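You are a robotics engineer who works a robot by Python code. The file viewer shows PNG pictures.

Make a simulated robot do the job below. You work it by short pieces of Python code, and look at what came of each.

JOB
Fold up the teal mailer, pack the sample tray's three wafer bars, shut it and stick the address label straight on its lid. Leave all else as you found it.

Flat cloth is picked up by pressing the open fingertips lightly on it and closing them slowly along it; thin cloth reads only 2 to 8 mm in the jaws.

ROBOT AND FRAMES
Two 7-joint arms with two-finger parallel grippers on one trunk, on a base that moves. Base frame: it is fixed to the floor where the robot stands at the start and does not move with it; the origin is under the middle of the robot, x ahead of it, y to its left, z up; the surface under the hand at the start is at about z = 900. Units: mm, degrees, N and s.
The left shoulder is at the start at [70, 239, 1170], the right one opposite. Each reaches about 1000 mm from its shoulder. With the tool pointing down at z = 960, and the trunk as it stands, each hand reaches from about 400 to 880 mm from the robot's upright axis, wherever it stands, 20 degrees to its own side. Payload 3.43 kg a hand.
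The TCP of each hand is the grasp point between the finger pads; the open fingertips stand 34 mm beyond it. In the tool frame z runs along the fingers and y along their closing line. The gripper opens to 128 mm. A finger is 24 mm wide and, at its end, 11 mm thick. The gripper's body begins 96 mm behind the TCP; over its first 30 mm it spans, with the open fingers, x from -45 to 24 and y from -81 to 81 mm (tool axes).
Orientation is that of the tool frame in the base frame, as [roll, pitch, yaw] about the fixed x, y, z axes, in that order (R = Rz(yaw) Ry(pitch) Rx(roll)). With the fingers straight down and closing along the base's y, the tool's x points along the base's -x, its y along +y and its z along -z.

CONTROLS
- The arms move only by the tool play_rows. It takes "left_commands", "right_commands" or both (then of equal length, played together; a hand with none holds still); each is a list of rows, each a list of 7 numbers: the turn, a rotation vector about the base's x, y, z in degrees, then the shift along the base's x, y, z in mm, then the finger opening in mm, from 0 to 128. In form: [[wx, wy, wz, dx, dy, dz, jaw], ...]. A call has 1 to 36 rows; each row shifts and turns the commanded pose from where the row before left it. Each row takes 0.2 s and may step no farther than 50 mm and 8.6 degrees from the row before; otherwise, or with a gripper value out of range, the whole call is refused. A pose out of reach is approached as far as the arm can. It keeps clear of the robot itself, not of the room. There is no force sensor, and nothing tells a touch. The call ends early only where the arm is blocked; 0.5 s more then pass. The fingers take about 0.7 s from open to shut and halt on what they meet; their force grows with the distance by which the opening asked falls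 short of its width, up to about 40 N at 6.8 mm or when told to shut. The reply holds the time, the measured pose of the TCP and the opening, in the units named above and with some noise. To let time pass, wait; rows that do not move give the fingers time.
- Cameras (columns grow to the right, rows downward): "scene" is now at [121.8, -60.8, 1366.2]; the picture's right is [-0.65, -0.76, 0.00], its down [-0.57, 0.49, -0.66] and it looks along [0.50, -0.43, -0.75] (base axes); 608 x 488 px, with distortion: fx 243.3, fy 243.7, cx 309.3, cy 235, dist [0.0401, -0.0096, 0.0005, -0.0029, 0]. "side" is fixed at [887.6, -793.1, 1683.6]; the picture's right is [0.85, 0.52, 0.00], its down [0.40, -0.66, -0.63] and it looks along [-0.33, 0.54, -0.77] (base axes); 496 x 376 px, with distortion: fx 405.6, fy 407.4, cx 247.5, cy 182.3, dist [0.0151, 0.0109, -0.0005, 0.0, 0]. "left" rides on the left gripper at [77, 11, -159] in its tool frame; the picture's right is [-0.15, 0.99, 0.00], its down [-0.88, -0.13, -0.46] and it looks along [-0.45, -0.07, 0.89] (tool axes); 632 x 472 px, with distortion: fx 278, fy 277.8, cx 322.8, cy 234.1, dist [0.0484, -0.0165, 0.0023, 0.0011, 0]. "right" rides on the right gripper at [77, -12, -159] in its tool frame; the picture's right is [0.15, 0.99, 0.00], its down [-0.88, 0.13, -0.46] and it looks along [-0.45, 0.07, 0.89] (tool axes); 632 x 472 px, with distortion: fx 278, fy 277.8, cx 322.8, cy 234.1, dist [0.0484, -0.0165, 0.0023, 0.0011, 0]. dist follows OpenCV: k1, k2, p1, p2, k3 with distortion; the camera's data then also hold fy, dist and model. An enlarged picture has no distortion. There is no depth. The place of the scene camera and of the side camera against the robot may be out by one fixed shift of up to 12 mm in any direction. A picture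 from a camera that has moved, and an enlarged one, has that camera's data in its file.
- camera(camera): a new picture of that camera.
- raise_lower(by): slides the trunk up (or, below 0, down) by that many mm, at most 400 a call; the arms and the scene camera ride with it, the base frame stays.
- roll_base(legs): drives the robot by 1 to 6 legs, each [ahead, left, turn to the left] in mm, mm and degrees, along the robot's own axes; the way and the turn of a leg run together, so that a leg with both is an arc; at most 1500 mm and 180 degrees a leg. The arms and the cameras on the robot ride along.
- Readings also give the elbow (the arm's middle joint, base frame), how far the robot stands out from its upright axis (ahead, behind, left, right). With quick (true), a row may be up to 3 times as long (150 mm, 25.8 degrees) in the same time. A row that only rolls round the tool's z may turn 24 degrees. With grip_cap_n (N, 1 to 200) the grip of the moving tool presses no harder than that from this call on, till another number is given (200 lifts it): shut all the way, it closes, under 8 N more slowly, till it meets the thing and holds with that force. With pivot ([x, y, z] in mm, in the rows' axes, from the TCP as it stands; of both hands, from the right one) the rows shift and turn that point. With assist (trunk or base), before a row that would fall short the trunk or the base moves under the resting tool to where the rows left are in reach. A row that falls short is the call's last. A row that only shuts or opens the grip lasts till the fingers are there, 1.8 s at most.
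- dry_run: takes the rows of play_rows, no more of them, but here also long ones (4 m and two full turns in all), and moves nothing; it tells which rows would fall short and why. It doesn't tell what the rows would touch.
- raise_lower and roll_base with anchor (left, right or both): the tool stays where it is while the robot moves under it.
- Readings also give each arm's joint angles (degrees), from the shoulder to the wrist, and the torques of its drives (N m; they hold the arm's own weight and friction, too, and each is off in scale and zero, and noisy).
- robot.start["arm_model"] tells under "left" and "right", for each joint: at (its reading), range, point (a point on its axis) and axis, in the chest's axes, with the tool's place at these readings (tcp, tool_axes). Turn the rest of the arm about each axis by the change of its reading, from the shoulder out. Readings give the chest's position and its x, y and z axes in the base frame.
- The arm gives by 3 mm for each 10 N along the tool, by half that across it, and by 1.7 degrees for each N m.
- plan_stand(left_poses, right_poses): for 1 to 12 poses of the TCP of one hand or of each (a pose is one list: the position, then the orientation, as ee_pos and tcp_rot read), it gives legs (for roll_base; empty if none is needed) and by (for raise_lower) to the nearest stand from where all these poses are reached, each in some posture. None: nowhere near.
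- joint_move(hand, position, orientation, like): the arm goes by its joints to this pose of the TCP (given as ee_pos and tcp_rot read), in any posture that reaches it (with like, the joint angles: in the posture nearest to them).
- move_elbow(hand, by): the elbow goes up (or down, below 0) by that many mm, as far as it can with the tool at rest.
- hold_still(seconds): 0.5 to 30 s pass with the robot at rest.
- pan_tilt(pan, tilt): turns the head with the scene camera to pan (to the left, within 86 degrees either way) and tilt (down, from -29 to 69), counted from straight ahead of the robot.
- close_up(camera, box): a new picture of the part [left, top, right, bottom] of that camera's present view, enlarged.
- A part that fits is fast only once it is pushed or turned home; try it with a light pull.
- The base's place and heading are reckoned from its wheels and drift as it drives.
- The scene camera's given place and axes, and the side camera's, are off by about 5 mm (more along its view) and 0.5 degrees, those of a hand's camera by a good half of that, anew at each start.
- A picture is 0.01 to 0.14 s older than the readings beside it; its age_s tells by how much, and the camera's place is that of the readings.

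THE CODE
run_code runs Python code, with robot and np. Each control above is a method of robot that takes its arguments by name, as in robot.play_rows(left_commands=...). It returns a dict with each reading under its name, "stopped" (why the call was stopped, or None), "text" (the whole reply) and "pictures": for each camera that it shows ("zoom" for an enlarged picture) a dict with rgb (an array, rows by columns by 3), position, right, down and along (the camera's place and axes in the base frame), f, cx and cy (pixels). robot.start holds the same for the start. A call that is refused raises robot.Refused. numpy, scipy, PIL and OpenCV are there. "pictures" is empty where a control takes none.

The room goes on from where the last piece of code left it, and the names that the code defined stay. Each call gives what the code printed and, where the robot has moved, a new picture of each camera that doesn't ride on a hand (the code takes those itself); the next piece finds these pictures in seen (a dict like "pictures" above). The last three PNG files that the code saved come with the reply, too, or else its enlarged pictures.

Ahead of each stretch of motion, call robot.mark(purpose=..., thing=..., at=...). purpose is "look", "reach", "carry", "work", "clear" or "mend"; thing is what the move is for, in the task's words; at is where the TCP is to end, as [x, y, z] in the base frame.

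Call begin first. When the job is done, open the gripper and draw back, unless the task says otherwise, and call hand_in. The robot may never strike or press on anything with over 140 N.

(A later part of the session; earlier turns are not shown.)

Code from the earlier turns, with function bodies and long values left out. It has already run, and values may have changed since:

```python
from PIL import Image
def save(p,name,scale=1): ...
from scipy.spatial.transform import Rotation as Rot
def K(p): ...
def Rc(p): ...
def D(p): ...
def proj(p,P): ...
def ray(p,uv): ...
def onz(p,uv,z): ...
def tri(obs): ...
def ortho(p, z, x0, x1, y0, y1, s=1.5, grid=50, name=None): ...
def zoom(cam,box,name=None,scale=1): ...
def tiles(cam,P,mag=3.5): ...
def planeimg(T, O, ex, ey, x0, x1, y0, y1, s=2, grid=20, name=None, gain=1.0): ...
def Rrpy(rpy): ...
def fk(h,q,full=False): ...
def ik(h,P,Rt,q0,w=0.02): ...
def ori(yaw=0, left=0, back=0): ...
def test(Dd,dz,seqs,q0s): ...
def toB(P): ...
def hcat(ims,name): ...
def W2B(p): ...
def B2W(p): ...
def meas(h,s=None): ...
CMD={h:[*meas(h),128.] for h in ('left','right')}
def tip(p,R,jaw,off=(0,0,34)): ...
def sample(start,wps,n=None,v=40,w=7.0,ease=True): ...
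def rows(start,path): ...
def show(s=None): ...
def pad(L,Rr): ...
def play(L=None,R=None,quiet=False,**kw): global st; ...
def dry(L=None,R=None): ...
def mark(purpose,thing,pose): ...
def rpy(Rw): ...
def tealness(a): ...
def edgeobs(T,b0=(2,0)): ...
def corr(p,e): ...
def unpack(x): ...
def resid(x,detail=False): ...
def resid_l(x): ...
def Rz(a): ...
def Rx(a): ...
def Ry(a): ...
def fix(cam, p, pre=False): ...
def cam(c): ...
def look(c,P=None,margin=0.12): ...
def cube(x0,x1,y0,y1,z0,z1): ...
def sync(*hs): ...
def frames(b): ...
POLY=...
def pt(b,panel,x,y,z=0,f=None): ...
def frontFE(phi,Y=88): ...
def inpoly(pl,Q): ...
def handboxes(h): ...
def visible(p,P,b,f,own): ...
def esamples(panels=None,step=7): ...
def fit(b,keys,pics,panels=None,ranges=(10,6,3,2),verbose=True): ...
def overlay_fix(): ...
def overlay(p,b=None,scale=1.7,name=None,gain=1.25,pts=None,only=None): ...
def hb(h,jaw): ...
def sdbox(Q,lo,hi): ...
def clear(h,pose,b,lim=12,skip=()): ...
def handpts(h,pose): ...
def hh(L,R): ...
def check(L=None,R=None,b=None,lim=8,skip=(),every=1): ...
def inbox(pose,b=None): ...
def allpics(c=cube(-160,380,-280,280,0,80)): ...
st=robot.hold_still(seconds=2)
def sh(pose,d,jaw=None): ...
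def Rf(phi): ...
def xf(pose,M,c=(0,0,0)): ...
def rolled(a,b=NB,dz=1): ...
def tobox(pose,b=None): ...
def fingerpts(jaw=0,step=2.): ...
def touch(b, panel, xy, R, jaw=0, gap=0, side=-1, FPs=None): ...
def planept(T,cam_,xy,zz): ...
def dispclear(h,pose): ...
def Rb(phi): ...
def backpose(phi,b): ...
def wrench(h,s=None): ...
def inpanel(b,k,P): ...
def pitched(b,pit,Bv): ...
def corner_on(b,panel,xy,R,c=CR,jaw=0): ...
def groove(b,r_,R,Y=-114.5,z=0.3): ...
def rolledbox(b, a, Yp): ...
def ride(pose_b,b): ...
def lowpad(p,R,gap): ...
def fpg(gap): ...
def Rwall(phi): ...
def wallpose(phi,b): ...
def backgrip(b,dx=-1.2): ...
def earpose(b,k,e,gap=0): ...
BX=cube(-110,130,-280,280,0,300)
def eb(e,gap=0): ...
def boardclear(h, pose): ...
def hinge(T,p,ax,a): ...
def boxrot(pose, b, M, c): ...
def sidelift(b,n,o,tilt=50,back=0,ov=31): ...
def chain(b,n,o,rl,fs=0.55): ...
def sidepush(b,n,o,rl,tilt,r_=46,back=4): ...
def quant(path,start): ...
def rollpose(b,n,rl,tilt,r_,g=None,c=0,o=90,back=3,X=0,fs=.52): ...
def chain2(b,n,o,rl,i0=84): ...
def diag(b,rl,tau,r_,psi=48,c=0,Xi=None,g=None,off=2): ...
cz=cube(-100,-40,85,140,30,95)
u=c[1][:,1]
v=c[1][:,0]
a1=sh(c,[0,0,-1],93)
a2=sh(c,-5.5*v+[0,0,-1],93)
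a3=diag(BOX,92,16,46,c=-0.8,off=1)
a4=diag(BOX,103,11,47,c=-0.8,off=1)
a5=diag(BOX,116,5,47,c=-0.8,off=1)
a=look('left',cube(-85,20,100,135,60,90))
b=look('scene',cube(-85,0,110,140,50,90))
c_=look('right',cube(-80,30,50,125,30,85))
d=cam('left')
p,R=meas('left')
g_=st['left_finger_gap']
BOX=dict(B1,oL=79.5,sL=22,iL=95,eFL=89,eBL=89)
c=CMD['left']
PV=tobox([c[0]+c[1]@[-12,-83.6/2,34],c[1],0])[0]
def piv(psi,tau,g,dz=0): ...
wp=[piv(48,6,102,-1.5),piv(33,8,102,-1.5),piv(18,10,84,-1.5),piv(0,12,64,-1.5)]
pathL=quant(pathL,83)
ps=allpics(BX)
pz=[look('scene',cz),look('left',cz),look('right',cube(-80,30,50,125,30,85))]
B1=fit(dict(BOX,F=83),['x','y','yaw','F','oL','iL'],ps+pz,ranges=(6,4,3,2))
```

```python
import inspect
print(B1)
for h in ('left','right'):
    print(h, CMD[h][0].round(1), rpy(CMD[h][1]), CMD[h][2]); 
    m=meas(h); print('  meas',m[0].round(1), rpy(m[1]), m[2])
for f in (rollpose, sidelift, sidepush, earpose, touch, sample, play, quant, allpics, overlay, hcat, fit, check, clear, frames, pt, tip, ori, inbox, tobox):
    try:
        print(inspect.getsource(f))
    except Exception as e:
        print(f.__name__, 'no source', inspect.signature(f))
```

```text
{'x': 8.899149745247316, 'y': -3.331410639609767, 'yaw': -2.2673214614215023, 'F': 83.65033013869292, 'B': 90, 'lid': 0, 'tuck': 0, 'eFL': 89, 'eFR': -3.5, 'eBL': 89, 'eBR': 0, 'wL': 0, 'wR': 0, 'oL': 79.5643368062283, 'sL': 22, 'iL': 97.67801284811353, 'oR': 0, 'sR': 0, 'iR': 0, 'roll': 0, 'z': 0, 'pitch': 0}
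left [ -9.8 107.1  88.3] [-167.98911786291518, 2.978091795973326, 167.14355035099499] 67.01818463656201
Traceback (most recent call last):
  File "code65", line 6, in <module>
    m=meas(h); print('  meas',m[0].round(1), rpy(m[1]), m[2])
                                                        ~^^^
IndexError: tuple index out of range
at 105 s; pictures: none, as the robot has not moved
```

```python
import inspect
for h in ('left','right'):
    print(h, CMD[h][0].round(1), np.round(rpy(CMD[h][1]),1), CMD[h][2]); 
    m=meas(h); print('  meas',m[0].round(1), np.round(rpy(m[1]),1))
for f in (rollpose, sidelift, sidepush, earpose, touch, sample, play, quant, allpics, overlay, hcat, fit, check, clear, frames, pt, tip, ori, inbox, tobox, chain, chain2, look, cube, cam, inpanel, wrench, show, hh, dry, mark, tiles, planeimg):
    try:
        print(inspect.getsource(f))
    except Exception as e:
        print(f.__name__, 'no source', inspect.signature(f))
print({k:(v if not isinstance(v,(dict,list)) else type(v)) for k,v in st.items() if k not in('text','pictures')})
```

```text
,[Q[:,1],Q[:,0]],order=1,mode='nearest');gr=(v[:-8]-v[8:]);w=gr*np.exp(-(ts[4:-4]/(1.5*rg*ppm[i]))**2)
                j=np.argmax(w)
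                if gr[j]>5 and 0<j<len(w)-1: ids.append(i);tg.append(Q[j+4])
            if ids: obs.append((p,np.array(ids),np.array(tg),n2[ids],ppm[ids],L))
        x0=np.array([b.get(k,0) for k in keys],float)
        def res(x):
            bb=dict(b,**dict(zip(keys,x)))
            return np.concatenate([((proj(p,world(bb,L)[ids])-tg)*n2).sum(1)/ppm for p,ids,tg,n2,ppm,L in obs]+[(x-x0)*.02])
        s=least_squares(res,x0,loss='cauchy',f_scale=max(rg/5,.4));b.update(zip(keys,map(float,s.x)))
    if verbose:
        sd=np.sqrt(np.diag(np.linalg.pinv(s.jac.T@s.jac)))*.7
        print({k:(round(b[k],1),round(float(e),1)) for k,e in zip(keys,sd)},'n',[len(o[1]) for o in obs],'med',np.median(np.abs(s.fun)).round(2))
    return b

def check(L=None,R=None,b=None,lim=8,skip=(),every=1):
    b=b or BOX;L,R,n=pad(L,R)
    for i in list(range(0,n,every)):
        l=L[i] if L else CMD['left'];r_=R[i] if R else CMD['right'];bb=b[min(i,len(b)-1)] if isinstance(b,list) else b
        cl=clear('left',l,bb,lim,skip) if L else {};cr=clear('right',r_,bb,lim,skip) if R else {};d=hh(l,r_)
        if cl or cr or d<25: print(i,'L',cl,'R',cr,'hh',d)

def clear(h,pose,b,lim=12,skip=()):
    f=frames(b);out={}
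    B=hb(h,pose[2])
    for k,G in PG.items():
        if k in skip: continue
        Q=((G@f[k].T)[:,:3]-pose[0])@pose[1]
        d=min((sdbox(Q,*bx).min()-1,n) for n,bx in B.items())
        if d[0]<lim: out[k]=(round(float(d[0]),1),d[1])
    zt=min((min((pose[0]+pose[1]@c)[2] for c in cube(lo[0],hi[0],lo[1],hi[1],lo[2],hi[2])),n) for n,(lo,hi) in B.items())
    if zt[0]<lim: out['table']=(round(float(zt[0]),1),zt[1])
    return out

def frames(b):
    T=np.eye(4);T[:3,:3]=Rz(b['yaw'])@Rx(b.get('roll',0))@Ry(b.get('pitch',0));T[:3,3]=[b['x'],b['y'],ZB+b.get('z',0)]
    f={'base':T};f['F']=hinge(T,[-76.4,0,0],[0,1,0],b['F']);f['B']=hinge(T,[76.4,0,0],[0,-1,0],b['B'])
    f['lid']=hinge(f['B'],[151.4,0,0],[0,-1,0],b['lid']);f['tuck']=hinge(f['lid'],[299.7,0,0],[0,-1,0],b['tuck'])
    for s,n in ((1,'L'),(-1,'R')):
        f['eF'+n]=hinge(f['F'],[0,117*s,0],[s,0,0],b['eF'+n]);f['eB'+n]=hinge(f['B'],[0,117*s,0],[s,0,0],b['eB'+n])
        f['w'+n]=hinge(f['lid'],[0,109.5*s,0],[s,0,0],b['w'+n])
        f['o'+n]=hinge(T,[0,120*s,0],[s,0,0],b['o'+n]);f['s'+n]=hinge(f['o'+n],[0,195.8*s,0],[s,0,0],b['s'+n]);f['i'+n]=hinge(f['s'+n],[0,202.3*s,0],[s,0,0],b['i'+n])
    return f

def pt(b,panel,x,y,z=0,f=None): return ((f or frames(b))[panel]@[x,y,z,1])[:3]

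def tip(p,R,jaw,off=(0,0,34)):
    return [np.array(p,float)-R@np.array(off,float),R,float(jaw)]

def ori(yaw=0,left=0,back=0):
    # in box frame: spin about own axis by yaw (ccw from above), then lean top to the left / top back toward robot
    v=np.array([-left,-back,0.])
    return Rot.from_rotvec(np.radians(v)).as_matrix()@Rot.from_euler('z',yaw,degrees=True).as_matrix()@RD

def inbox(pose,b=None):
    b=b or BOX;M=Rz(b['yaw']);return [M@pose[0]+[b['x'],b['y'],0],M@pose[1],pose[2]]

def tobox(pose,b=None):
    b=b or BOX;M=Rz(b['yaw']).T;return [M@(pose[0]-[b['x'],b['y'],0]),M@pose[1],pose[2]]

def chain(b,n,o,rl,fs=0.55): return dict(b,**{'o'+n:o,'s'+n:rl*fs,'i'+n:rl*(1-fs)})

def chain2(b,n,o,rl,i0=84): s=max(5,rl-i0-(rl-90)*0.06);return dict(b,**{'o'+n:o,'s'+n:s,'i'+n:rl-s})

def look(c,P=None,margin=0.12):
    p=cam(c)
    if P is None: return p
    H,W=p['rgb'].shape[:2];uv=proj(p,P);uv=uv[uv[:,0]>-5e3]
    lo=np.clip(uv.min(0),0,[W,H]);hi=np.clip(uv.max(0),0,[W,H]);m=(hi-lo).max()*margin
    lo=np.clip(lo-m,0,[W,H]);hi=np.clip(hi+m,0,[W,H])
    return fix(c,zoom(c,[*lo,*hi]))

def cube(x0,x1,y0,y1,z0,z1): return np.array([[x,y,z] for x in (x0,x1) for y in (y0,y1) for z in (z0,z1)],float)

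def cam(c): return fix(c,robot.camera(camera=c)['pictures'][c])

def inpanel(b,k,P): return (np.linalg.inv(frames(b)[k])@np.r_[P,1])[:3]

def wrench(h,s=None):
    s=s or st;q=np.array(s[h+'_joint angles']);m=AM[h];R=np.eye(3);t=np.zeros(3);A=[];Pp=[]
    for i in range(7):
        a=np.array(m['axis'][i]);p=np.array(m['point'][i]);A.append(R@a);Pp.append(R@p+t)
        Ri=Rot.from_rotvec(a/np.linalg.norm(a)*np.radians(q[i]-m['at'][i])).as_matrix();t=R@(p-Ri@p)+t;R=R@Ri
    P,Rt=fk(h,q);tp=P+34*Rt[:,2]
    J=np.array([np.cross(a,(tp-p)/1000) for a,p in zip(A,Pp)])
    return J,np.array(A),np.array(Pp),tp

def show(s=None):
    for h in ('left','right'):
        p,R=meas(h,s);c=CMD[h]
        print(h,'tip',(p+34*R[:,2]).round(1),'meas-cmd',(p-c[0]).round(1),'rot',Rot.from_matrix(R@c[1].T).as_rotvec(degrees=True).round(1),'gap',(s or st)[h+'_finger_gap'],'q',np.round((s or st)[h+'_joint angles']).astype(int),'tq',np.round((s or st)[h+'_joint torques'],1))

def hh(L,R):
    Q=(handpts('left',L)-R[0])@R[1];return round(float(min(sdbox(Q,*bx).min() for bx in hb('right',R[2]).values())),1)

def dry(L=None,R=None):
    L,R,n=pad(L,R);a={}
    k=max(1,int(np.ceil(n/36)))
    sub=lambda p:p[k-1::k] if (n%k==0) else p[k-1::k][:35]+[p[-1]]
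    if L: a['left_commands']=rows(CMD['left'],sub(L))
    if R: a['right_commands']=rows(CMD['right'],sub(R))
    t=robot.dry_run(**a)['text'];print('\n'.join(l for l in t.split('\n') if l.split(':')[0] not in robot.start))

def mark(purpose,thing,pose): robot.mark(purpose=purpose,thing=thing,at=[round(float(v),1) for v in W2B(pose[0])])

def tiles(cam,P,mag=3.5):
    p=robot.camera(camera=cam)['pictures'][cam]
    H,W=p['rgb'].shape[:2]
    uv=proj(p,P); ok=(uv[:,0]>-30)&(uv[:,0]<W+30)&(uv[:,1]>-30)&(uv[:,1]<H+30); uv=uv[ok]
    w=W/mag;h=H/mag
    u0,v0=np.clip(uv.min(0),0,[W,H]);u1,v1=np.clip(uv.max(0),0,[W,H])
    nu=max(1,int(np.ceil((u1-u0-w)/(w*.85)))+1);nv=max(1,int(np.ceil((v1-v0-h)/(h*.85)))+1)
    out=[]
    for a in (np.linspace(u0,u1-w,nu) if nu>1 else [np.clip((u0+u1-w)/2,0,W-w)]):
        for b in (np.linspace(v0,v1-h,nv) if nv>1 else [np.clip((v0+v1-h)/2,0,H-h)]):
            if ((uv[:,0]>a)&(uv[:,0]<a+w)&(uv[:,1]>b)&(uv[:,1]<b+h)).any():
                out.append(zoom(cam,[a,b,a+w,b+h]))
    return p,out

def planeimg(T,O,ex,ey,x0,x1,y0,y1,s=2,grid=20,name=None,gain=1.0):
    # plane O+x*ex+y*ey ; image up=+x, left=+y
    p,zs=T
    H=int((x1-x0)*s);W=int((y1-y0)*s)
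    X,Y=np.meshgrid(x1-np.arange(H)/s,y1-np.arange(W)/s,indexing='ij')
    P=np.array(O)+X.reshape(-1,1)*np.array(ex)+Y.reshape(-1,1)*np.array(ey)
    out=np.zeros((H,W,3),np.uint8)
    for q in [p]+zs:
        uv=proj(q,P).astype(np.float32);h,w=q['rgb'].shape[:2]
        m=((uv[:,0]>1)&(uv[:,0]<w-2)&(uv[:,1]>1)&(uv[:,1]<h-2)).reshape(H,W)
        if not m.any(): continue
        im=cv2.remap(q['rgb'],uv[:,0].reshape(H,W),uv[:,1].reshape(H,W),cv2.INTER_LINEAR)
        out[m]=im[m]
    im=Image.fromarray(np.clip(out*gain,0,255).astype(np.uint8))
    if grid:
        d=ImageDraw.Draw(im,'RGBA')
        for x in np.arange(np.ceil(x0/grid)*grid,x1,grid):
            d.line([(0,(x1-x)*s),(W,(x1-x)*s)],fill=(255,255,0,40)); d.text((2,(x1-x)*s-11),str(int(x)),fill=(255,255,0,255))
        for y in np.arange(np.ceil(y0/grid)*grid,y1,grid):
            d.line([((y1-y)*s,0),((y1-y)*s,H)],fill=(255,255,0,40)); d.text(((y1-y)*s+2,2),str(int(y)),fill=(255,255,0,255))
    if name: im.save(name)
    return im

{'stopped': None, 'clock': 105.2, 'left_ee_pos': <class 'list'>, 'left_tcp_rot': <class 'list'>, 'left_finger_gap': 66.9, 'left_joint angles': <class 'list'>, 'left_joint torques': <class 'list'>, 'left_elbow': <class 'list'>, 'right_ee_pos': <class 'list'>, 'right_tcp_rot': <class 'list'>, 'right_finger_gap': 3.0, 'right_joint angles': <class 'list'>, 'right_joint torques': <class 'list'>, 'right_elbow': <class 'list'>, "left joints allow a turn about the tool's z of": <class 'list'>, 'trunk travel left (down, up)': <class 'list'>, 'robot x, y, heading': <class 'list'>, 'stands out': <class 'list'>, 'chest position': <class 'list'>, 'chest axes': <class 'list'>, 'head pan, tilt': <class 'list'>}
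at 105 s; pictures: none, as the robot has not moved
```

```python
show()
```

```text
left tip [-8.5 99.9 53.3] meas-cmd [-0.2 -0.  -1.8] rot [-0.1 -0.  -0.3] gap 66.9 q [  78   37  -82  113  -98   82 -109] tq [23.1  1.7  7.2  1.1 -0.  -0.3  0.1]
right tip [ 79.2 -93.6  35.9] meas-cmd [0.2 2.  0.9] rot [ 0.2  0.5 -0.1] gap 3.0 q [ 54  43 -62  87 117 -56 -68] tq [18.4  7.8  7.3  1.7 -0.3 -0.2 -0.2]
at 105 s; pictures: none, as the robot has not moved
```

```python
P=allpics(BX)
hcat([overlay(P[0],B1,1.3),overlay(P[1],B1,1.5)],'a.png')
hcat([overlay(P[2],B1,1.3),overlay(P[3],B1,1.3)],'b.png')
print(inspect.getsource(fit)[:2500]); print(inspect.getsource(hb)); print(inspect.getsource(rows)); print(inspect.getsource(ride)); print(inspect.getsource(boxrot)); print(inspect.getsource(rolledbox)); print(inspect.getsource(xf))
```

```text
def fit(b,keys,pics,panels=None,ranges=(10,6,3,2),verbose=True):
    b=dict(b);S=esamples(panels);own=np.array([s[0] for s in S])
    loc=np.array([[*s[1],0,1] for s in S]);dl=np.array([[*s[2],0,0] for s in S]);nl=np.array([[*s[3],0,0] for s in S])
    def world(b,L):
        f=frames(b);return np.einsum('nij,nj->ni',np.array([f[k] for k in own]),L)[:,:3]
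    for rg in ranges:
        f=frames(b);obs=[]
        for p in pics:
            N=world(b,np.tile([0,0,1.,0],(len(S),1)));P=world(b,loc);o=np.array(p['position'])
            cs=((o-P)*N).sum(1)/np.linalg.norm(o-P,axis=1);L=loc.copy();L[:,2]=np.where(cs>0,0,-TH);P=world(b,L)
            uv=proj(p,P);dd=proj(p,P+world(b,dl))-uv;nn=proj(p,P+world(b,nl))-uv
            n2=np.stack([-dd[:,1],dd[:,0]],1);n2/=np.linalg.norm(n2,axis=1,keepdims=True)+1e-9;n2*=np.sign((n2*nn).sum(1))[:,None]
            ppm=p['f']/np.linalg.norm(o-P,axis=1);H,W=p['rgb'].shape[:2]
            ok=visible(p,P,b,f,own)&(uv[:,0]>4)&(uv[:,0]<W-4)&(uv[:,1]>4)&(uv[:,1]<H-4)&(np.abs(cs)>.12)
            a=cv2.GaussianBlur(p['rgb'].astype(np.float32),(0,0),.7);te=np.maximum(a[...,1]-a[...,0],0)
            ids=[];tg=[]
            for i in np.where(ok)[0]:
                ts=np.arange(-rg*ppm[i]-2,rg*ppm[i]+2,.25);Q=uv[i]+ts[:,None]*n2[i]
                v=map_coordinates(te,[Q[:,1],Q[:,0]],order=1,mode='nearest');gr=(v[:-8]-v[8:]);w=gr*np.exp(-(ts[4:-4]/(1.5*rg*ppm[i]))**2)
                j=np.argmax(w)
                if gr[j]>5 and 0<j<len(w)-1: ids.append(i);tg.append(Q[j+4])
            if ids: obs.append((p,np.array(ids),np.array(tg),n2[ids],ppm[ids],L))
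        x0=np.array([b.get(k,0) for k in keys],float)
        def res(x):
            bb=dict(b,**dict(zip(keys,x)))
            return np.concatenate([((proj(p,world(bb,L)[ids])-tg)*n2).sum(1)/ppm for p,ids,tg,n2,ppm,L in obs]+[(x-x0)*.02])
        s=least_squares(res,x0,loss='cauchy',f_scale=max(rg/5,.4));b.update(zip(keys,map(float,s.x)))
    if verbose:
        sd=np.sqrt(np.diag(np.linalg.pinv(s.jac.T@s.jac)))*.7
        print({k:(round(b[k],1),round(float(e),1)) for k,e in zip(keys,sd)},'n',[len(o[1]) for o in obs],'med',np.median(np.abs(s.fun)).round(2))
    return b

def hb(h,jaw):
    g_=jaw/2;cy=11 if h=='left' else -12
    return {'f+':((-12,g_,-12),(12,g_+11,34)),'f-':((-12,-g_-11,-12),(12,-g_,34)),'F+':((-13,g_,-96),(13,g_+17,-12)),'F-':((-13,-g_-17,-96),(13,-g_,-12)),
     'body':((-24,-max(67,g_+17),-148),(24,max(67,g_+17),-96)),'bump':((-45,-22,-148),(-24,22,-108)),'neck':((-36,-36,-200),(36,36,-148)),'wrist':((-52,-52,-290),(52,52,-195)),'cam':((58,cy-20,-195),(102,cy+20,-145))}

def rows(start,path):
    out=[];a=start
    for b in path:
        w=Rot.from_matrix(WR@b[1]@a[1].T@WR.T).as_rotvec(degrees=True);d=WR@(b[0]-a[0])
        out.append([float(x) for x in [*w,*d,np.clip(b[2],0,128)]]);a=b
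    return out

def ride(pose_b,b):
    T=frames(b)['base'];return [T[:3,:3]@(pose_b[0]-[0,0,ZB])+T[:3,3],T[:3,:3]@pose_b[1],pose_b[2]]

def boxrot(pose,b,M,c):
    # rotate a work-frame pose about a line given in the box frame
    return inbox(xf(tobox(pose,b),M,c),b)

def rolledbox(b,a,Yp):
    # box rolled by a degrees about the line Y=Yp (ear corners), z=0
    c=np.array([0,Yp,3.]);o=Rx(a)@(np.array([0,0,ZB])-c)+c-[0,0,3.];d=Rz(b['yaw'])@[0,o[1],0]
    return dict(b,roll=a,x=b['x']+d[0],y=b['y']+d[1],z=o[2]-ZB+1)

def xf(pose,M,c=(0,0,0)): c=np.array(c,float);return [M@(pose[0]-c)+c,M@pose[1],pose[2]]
at 105 s; pictures: a.png, b.png
```

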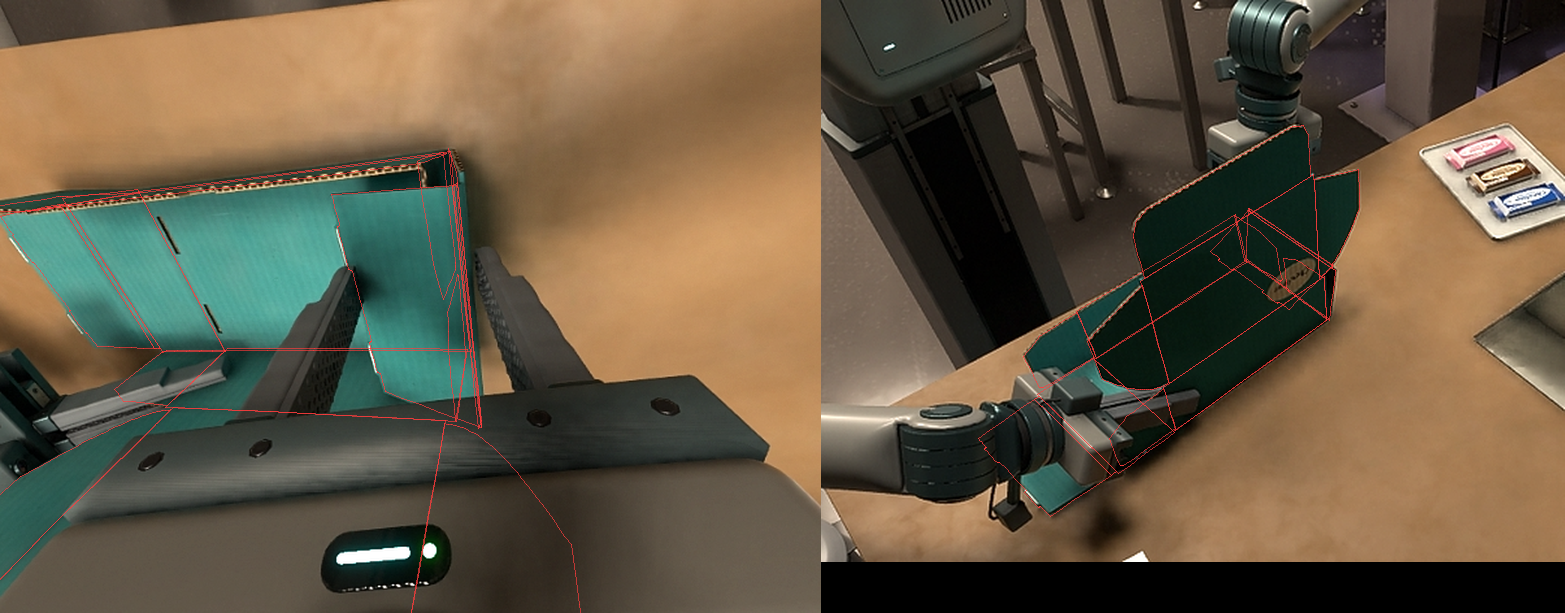

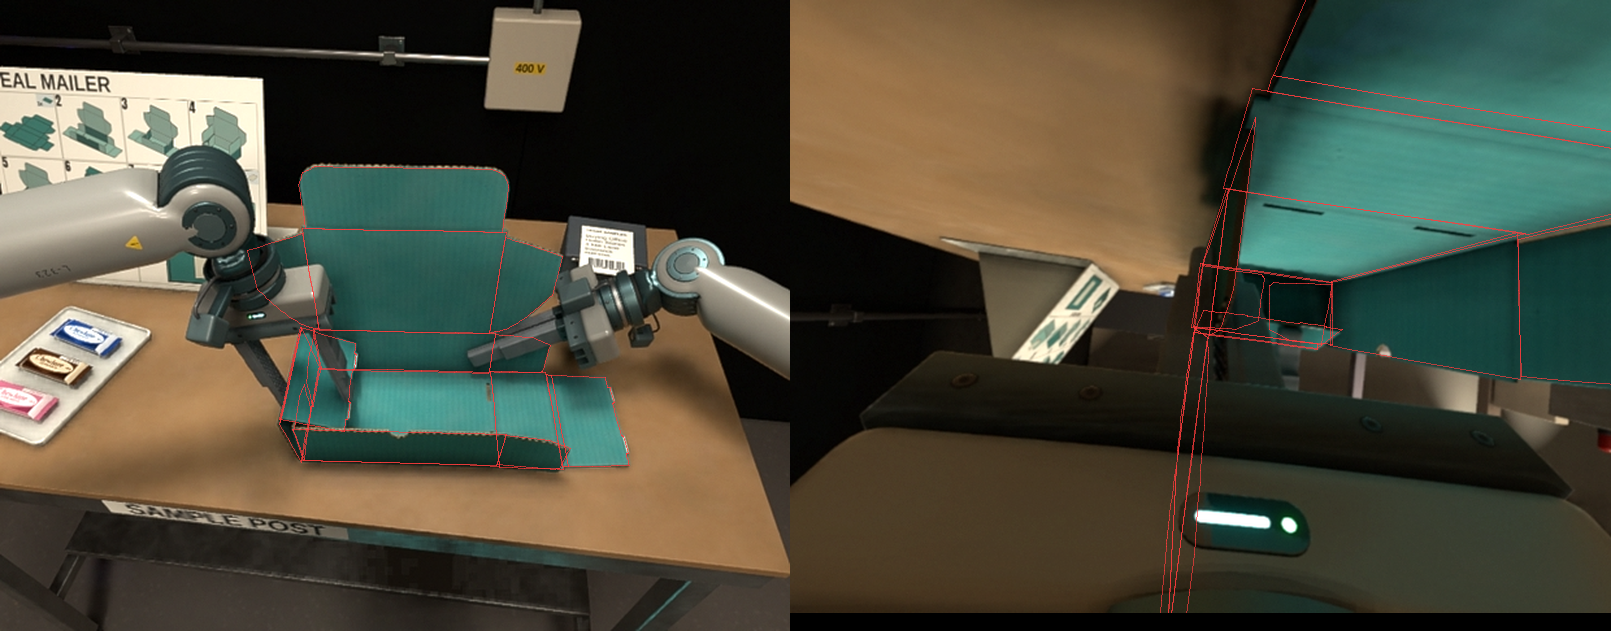

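```python
BOX=dict(B1)
c=tobox(CMD['left']);m=tobox([*meas('left'),CMD['left'][2]])
for q in (c,m):
    Pin=q[0]+q[1]@[0,-q[2]/2,34];Pout=q[0]+q[1]@[0,q[2]/2,34];print(Pin.round(1),Pout.round(1),q[1][:,2].round(3),q[1][:,1].round(3))
def hinges2(o,s):
    u=lambda a:np.array([np.cos(np.radians(a)),np.sin(np.radians(a))])
    H1=np.array([120,1.1])+75.8*u(o);H2=H1+6.5*u(o+s);return H1,H2,u
def pulley(b,n,o,s,slope,r_,tilt,lag=1.0,X=-22,back=3,dg=0):
    sg=1 if n=='L' else -1
    H1,H2,u=hinges2(o,s);Pc=H2+r_*u(180+slope)+1.1*u(90+slope)
    H1l,_,_=hinges2(o-lag,s);C=H1l+1.1*u(o-90)
    y=u(-tilt);g=(C-Pc)@y+dg
    Rb_=ori(0,sg*tilt,back)
    return inbox(tip([X,sg*Pc[0],Pc[1]],Rb_,g,(0,-sg*g/2,34)),b)
def slopeE(o,s,E=(116.4,75.5)):
    H1,H2,u=hinges2(o,s);d=H2-np.array(E);return np.degrees(np.arctan2(d[1],d[0])-np.arcsin(1.1/np.linalg.norm(d)))
for o,s in [(79.6,22),(80,15),(82,18),(84,20),(86,22),(87.5,26),(89,35),(89.5,50),(90,65)]: print(o,s,round(slopeE(o,s),1))
for a in [(79.6,22,19.3,65,12),(82,22,24,63,9),(84,22,31,61,7),(86,24,42,59,4.5),(87.5,28,55,57,3),(89,38,74,55,1),(90,65,88,53,0)]:
    q=tobox(pulley(BOX,'L',*a));print(a,(q[0]+q[1]@[0,-q[2]/2,34]).round(1),(q[0]+q[1]@[0,q[2]/2,34]).round(1),round(q[2],1))
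```

```text
[-21.5  69.7  62.1] [-21.  135.3  48.1] [ 0.05 -0.21 -0.98] [ 0.01  0.98 -0.21]
[-22.   69.7  60.3] [-21.  135.2  46.3] [ 0.05 -0.21 -0.98] [ 0.01  0.98 -0.21]
79.6 22 18.6
80 15 18.9
82 18 24.2
84 20 31.1
86 22 40.8
87.5 26 51.9
89 35 70.1
89.5 50 85.7
90 65 105.5
(79.6, 22, 19.3, 65, 12) [-22.   70.7  61.6] [-21.7 130.5  48.9] 61.1
(82, 22, 24, 63, 9) [-22.   71.   57.8] [-21.8 128.7  48.7] 58.4
(84, 22, 31, 61, 7) [-22.   73.3  52.3] [-21.8 126.6  45.7] 53.7
(86, 24, 42, 59, 4.5) [-22.   78.5  44.2] [-21.9 124.9  40.5] 46.5
(87.5, 28, 55, 57, 3) [-22.   86.9  36.6] [-21.9 123.5  34.7] 36.7
(89, 38, 74, 55, 1) [-22.  101.2  29.5] [-22.  122.9  29.1] 21.7
(90, 65, 88, 53, 0) [-22.  111.2  26.7] [-22.  122.4  26.7] 11.3
at 105 s; pictures: none, as the robot has not moved
```

```python
off=np.array([0,0,1.5])
A=[(80.5,22,21,65,11,1.8),(82,22,24.5,63,9,1),(84,22,31.5,61,7,1),(85.2,23,37,60,5.6,1),(86,24,42.5,59,4.5,1)]
path=[sh(pulley(BOX,'L',*a),off,None) if False else pulley(BOX,'L',*a) for a in A]
path=[[p[0]+off,p[1],p[2]] for p in path]
print([round(p[2],1) for p in path])
mark('work','left side wall of the mailer',path[-1])
play(L=path)
P=allpics(BX)
B2=fit(dict(BOX,oL=85,sL=24,iL=113),['x','y','yaw','F','oL','iL'],P,ranges=(6,3,2))
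hcat([overlay(P[0],B2,1.3),overlay(P[2],B2,1.3)],'a.png')
z=look('left',np.array([pt(B2,'base',x,y,zz) for x in(-85,-40) for y in (80,135) for zz in (50,85)]))
hcat([overlay(z,B2,1.3),overlay(P[3],B2,1.3)],'b.png')
```

```text
[61.8, 58.1, 53.4, 50.0, 46.2]
EXTRA ["left joints allow a turn about the tool's z of: [60.0, -280.0]"]
t 106.9
left tip [-10.   99.2  41.9] meas-cmd [-0.9  0.  -1.6] rot [-0.2  0.1 -0.4] gap 45.5 q [  80   33  -85  111 -100   87 -105] tq [22.7  1.3  6.4  0.4  0.   0.   0. ]
right tip [ 79.  -93.5  35.9] meas-cmd [0.1 2.  0.9] rot [0.2 0.5 0. ] gap 3.0 q [ 54  43 -62  87 117 -56 -68] tq [19.1  7.7  7.6  2.  -0.2 -0.3 -0.1]
{'x': (9.1, 0.1), 'y': (-3.1, 0.2), 'yaw': (-2.4, 0.1), 'F': (78.4, 0.2), 'oL': (88.4, 0.4), 'iL': (111.9, 0.4)} n [31, 124, 180, 65] med 0.56
at 107 s; pictures: scene, side, a.png, b.png
```

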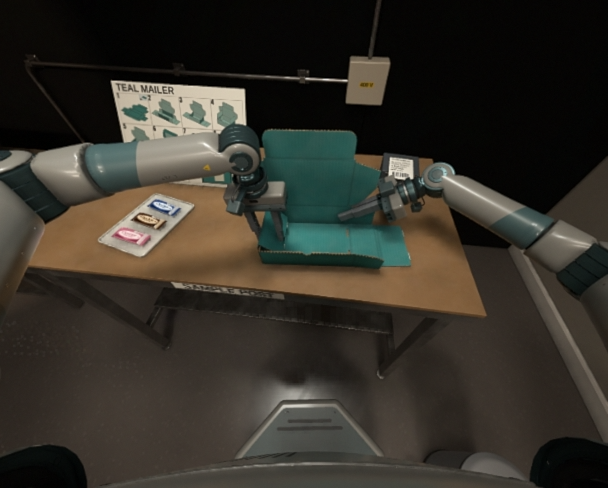

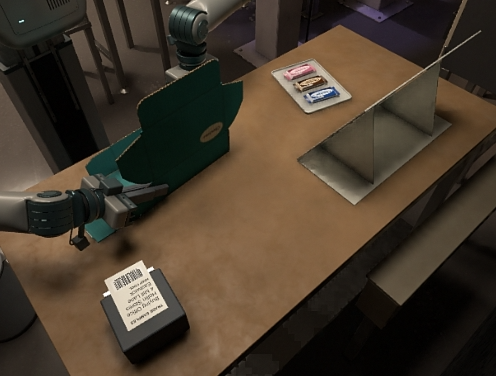

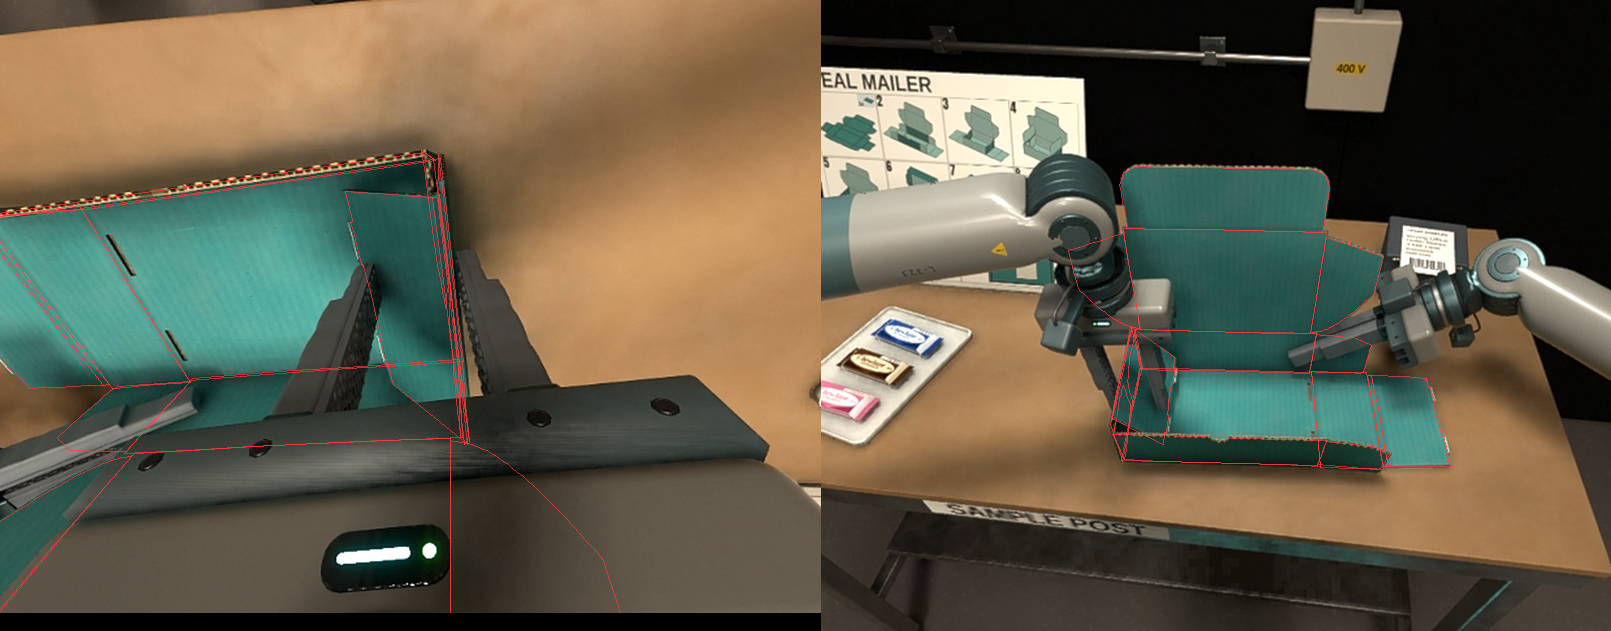

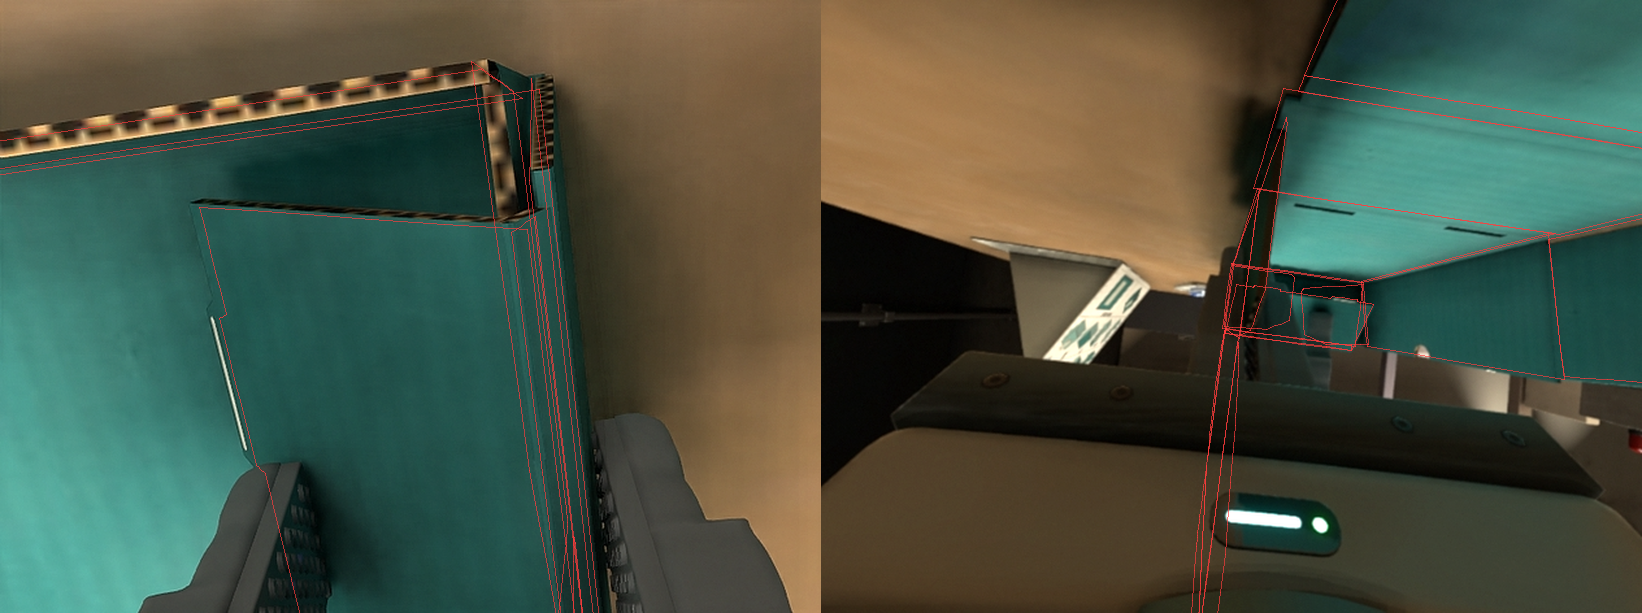

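```python
print(np.round(POLY['eFL'],1).tolist())
f=frames(B2)
for F_ in (78.4,83.7,90):
    bb=dict(B2,x=0,y=0,yaw=0,F=F_)
    print(F_,[pt(bb,'eFL',x,y).round(1).tolist() for x,y in POLY['eFL']])
z1=look('scene',np.array([pt(B2,'base',x,y,zz) for x in(-95,80) for y in (70,135) for zz in (0,85)]))
z2=look('scene',np.array([pt(B2,'base',x,y,zz) for x in(-95,-60) for y in (90,135) for zz in (0,85)]))
hcat([overlay(z1,B2,1.4,gain=1.8),overlay(z2,B2,1.4,gain=1.8,only=[])],'a.png')
z3=look('right',np.array([pt(B2,'base',x,y,zz) for x in(-95,80) for y in (70,135) for zz in (0,85)]))
hcat([overlay(z3,B2,1.4,gain=2.2),Image.fromarray(np.clip(z3['rgb']*2.5,0,255).astype(np.uint8)).resize((int(z3['rgb'].shape[1]*1.4),int(z3['rgb'].shape[0]*1.4)))],'b.png')
```

```text
[[-79.8, 117.0], [-79.8, 186.5], [-83.5, 190.1], [-133.4, 190.1], [-146.3, 165.0], [-149.7, 117.0]]
78.4 [[-77.1, 115.9, 4.4], [-9.0, 117.1, 18.4], [-6.2, 117.2, 22.8], [-16.2, 117.2, 71.6], [-43.4, 116.7, 79.2], [-91.1, 115.9, 72.9]]
83.7 [[-76.8, 115.9, 4.5], [-7.7, 117.1, 12.1], [-4.5, 117.2, 16.2], [-10.0, 117.2, 65.8], [-36.3, 116.7, 75.8], [-84.4, 115.9, 74.0]]
90 [[-76.4, 115.9, 4.5], [-6.9, 117.1, 4.5], [-3.3, 117.2, 8.2], [-3.3, 117.2, 58.1], [-28.4, 116.7, 71.0], [-76.4, 115.9, 74.4]]
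at 107 s; pictures: a.png, b.png
```

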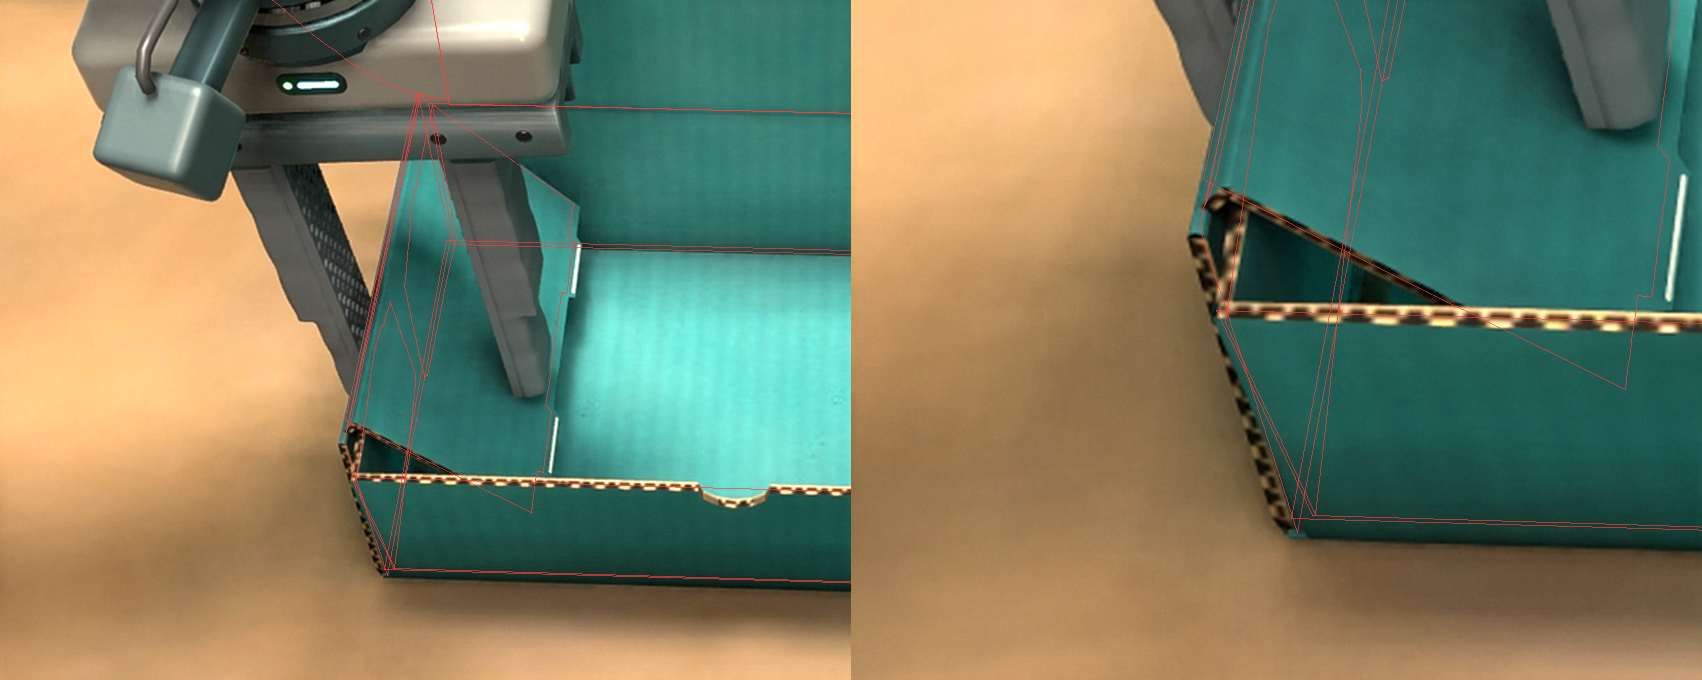

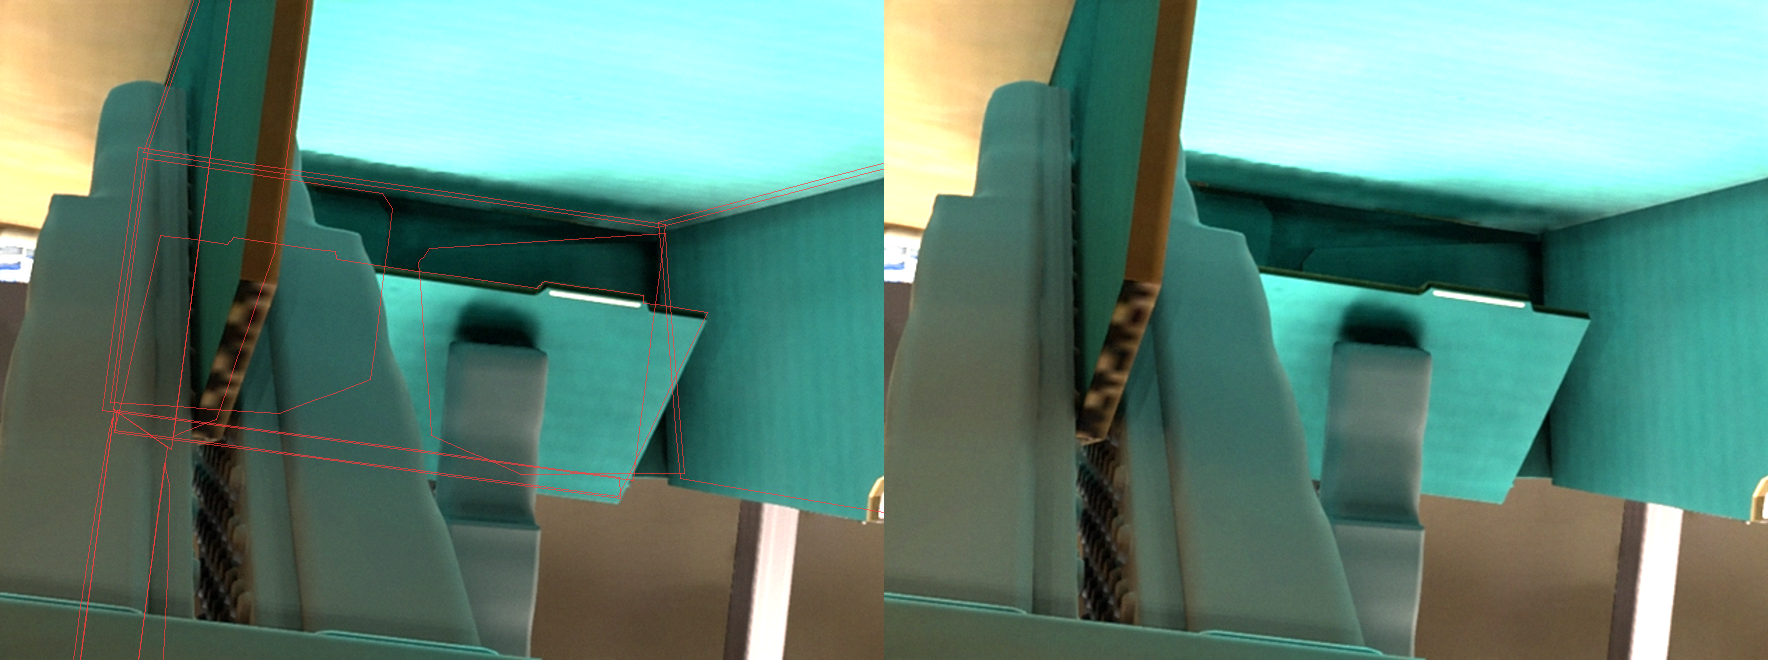

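```python
BOX=dict(B2)
off=np.array([0,0,1.5])
A=[(89,30,52,59,3,2),(89.5,38,62,59,1.8,1.5),(90,47,72,59,.5,1),(90,56,81,59,-1,.6),(90,62,87,59,-2,.3)]
path=[pulley(BOX,'L',*a) for a in A]
path=[[p[0]+off,p[1],p[2]] for p in path]
print([round(p[2],1) for p in path])
mark('work','left side wall of the mailer',path[-1])
play(L=path)
P=allpics(BX)
B3=fit(dict(BOX,oL=90,sL=55,iL=122),['x','y','yaw','F'],P,ranges=(6,3,2))
hcat([overlay(P[0],B3,1.3),overlay(P[2],B3,1.3)],'a.png')
def raw(p,scale=1.3,gain=1.5): 
    im=Image.fromarray(np.clip(p['rgb']*float(gain),0,255).astype(np.uint8));return im.resize((int(im.width*scale),int(im.height*scale)),Image.BICUBIC)
def endviews(b,n='L',name='b.png'):
    s=1 if n=='L' else -1;h='left' if n=='L' else 'right';o='right' if n=='L' else 'left'
    z=look(h,np.array([pt(b,'base',x,s*y,zz) for x in(-90,-40) for y in (100,130) for zz in (60,85)]))
    z2=look('scene',np.array([pt(b,'base',x,s*y,zz) for x in(-95,-40) for y in (95,135) for zz in (55,85)]))
    z3=look(o,np.array([pt(b,'base',x,s*y,zz) for x in(-85,60) for y in (100,120) for zz in (0,85)]))
    hcat([raw(z,1,1.6),raw(z2,1,1.8),raw(z3,1,2.5)],name);return z,z2,z3
Z=endviews(B3)
```

```text
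[41.9, 34.2, 26.0, 18.5, 13.4]
EXTRA ["left joints allow a turn about the tool's z of: [70.0, -280.0]"]
t 108.5
left tip [ -8.3 109.5  34.9] meas-cmd [-0.2 -3.8 12.1] rot [-2.   0.2  0. ] gap 21.9 q [  80   32  -87  110 -102   90 -104] tq [12.8  3.4 -2.9 -1.4 -0.8  1.5 -0.1]
right tip [ 77.4 -94.   35.6] meas-cmd [-1.5  1.6  0.7] rot [-0.   0.2  0. ] gap 2.7 q [ 54  42 -62  86 117 -56 -68] tq [19.1  7.3  7.   3.   0.1 -0.7  0.1]
{'x': (6.8, 0.2), 'y': (-4.7, 0.2), 'yaw': (-2.0, 0.1), 'F': (82.8, 0.2)} n [9, 124, 160, 56] med 0.55
at 111 s; pictures: scene, side, a.png, b.png
```

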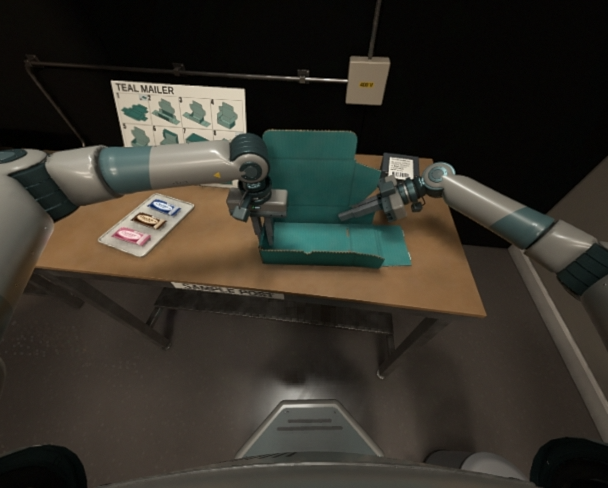

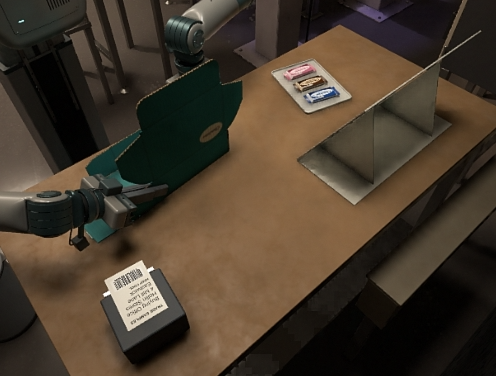

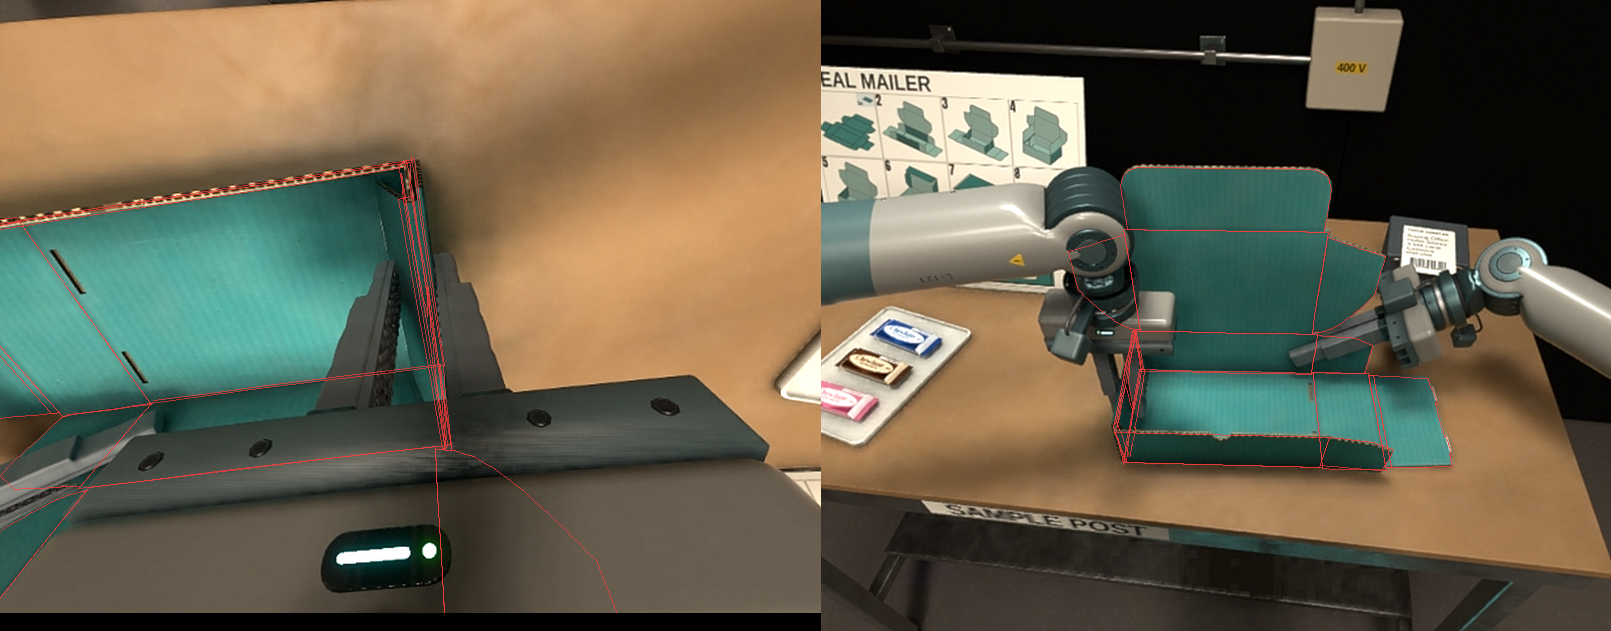

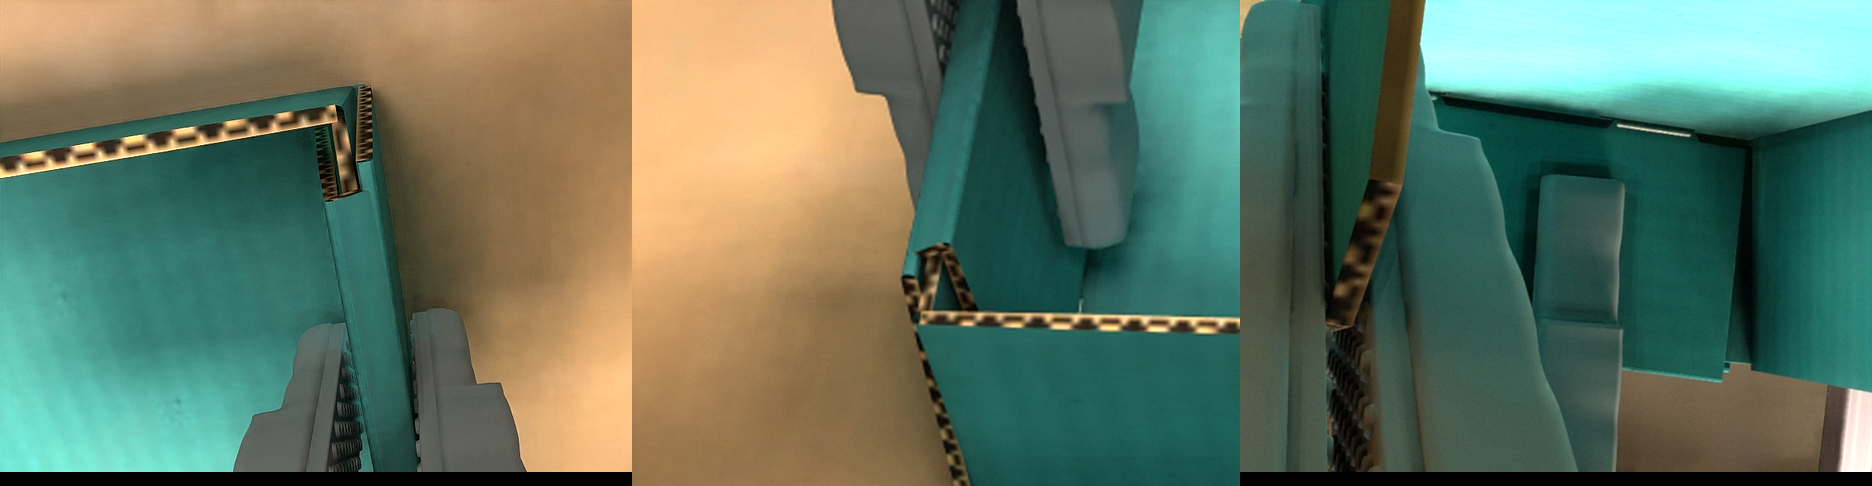

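```python
B3=dict(B3,sL=60,iL=104)
za=look('left',np.array([pt(B3,'base',x,y,zz) for x in(-88,-66) for y in (106,124) for zz in (70,84)]))
zb=look('scene',np.array([pt(B3,'base',x,y,zz) for x in(-88,-66) for y in (106,124) for zz in (66,84)]))
zc=look('right',np.array([pt(B3,'base',x,y,zz) for x in(-80,10) for y in (90,95) for zz in (0,15)]))
zd=look('scene',np.array([pt(B3,'base',x,y,zz) for x in(0,80) for y in (80,120) for zz in (0,15)]))
hcat([overlay(za,B3,1.4,gain=1.6),overlay(zb,B3,1.4,gain=1.8)],'a.png')
hcat([overlay(zc,B3,1.4,gain=2.5),overlay(zd,B3,1.4,gain=1.8)],'b.png')
hcat([raw(za,1.4,1.6),raw(zb,1.4,1.8)],'c.png')
m=tobox([*meas('left'),21.9],B3);print((m[0]+m[1]@[0,-m[2]/2,34]).round(1),(m[0]+m[1]@[0,m[2]/2,34]).round(1),m[1][:,2].round(3))
```

```text
[-19.2 102.7  34.9] [-19.  124.6  34.9] [ 0.05 -0.   -1.  ]
at 111 s; pictures: a.png, b.png, c.png
```

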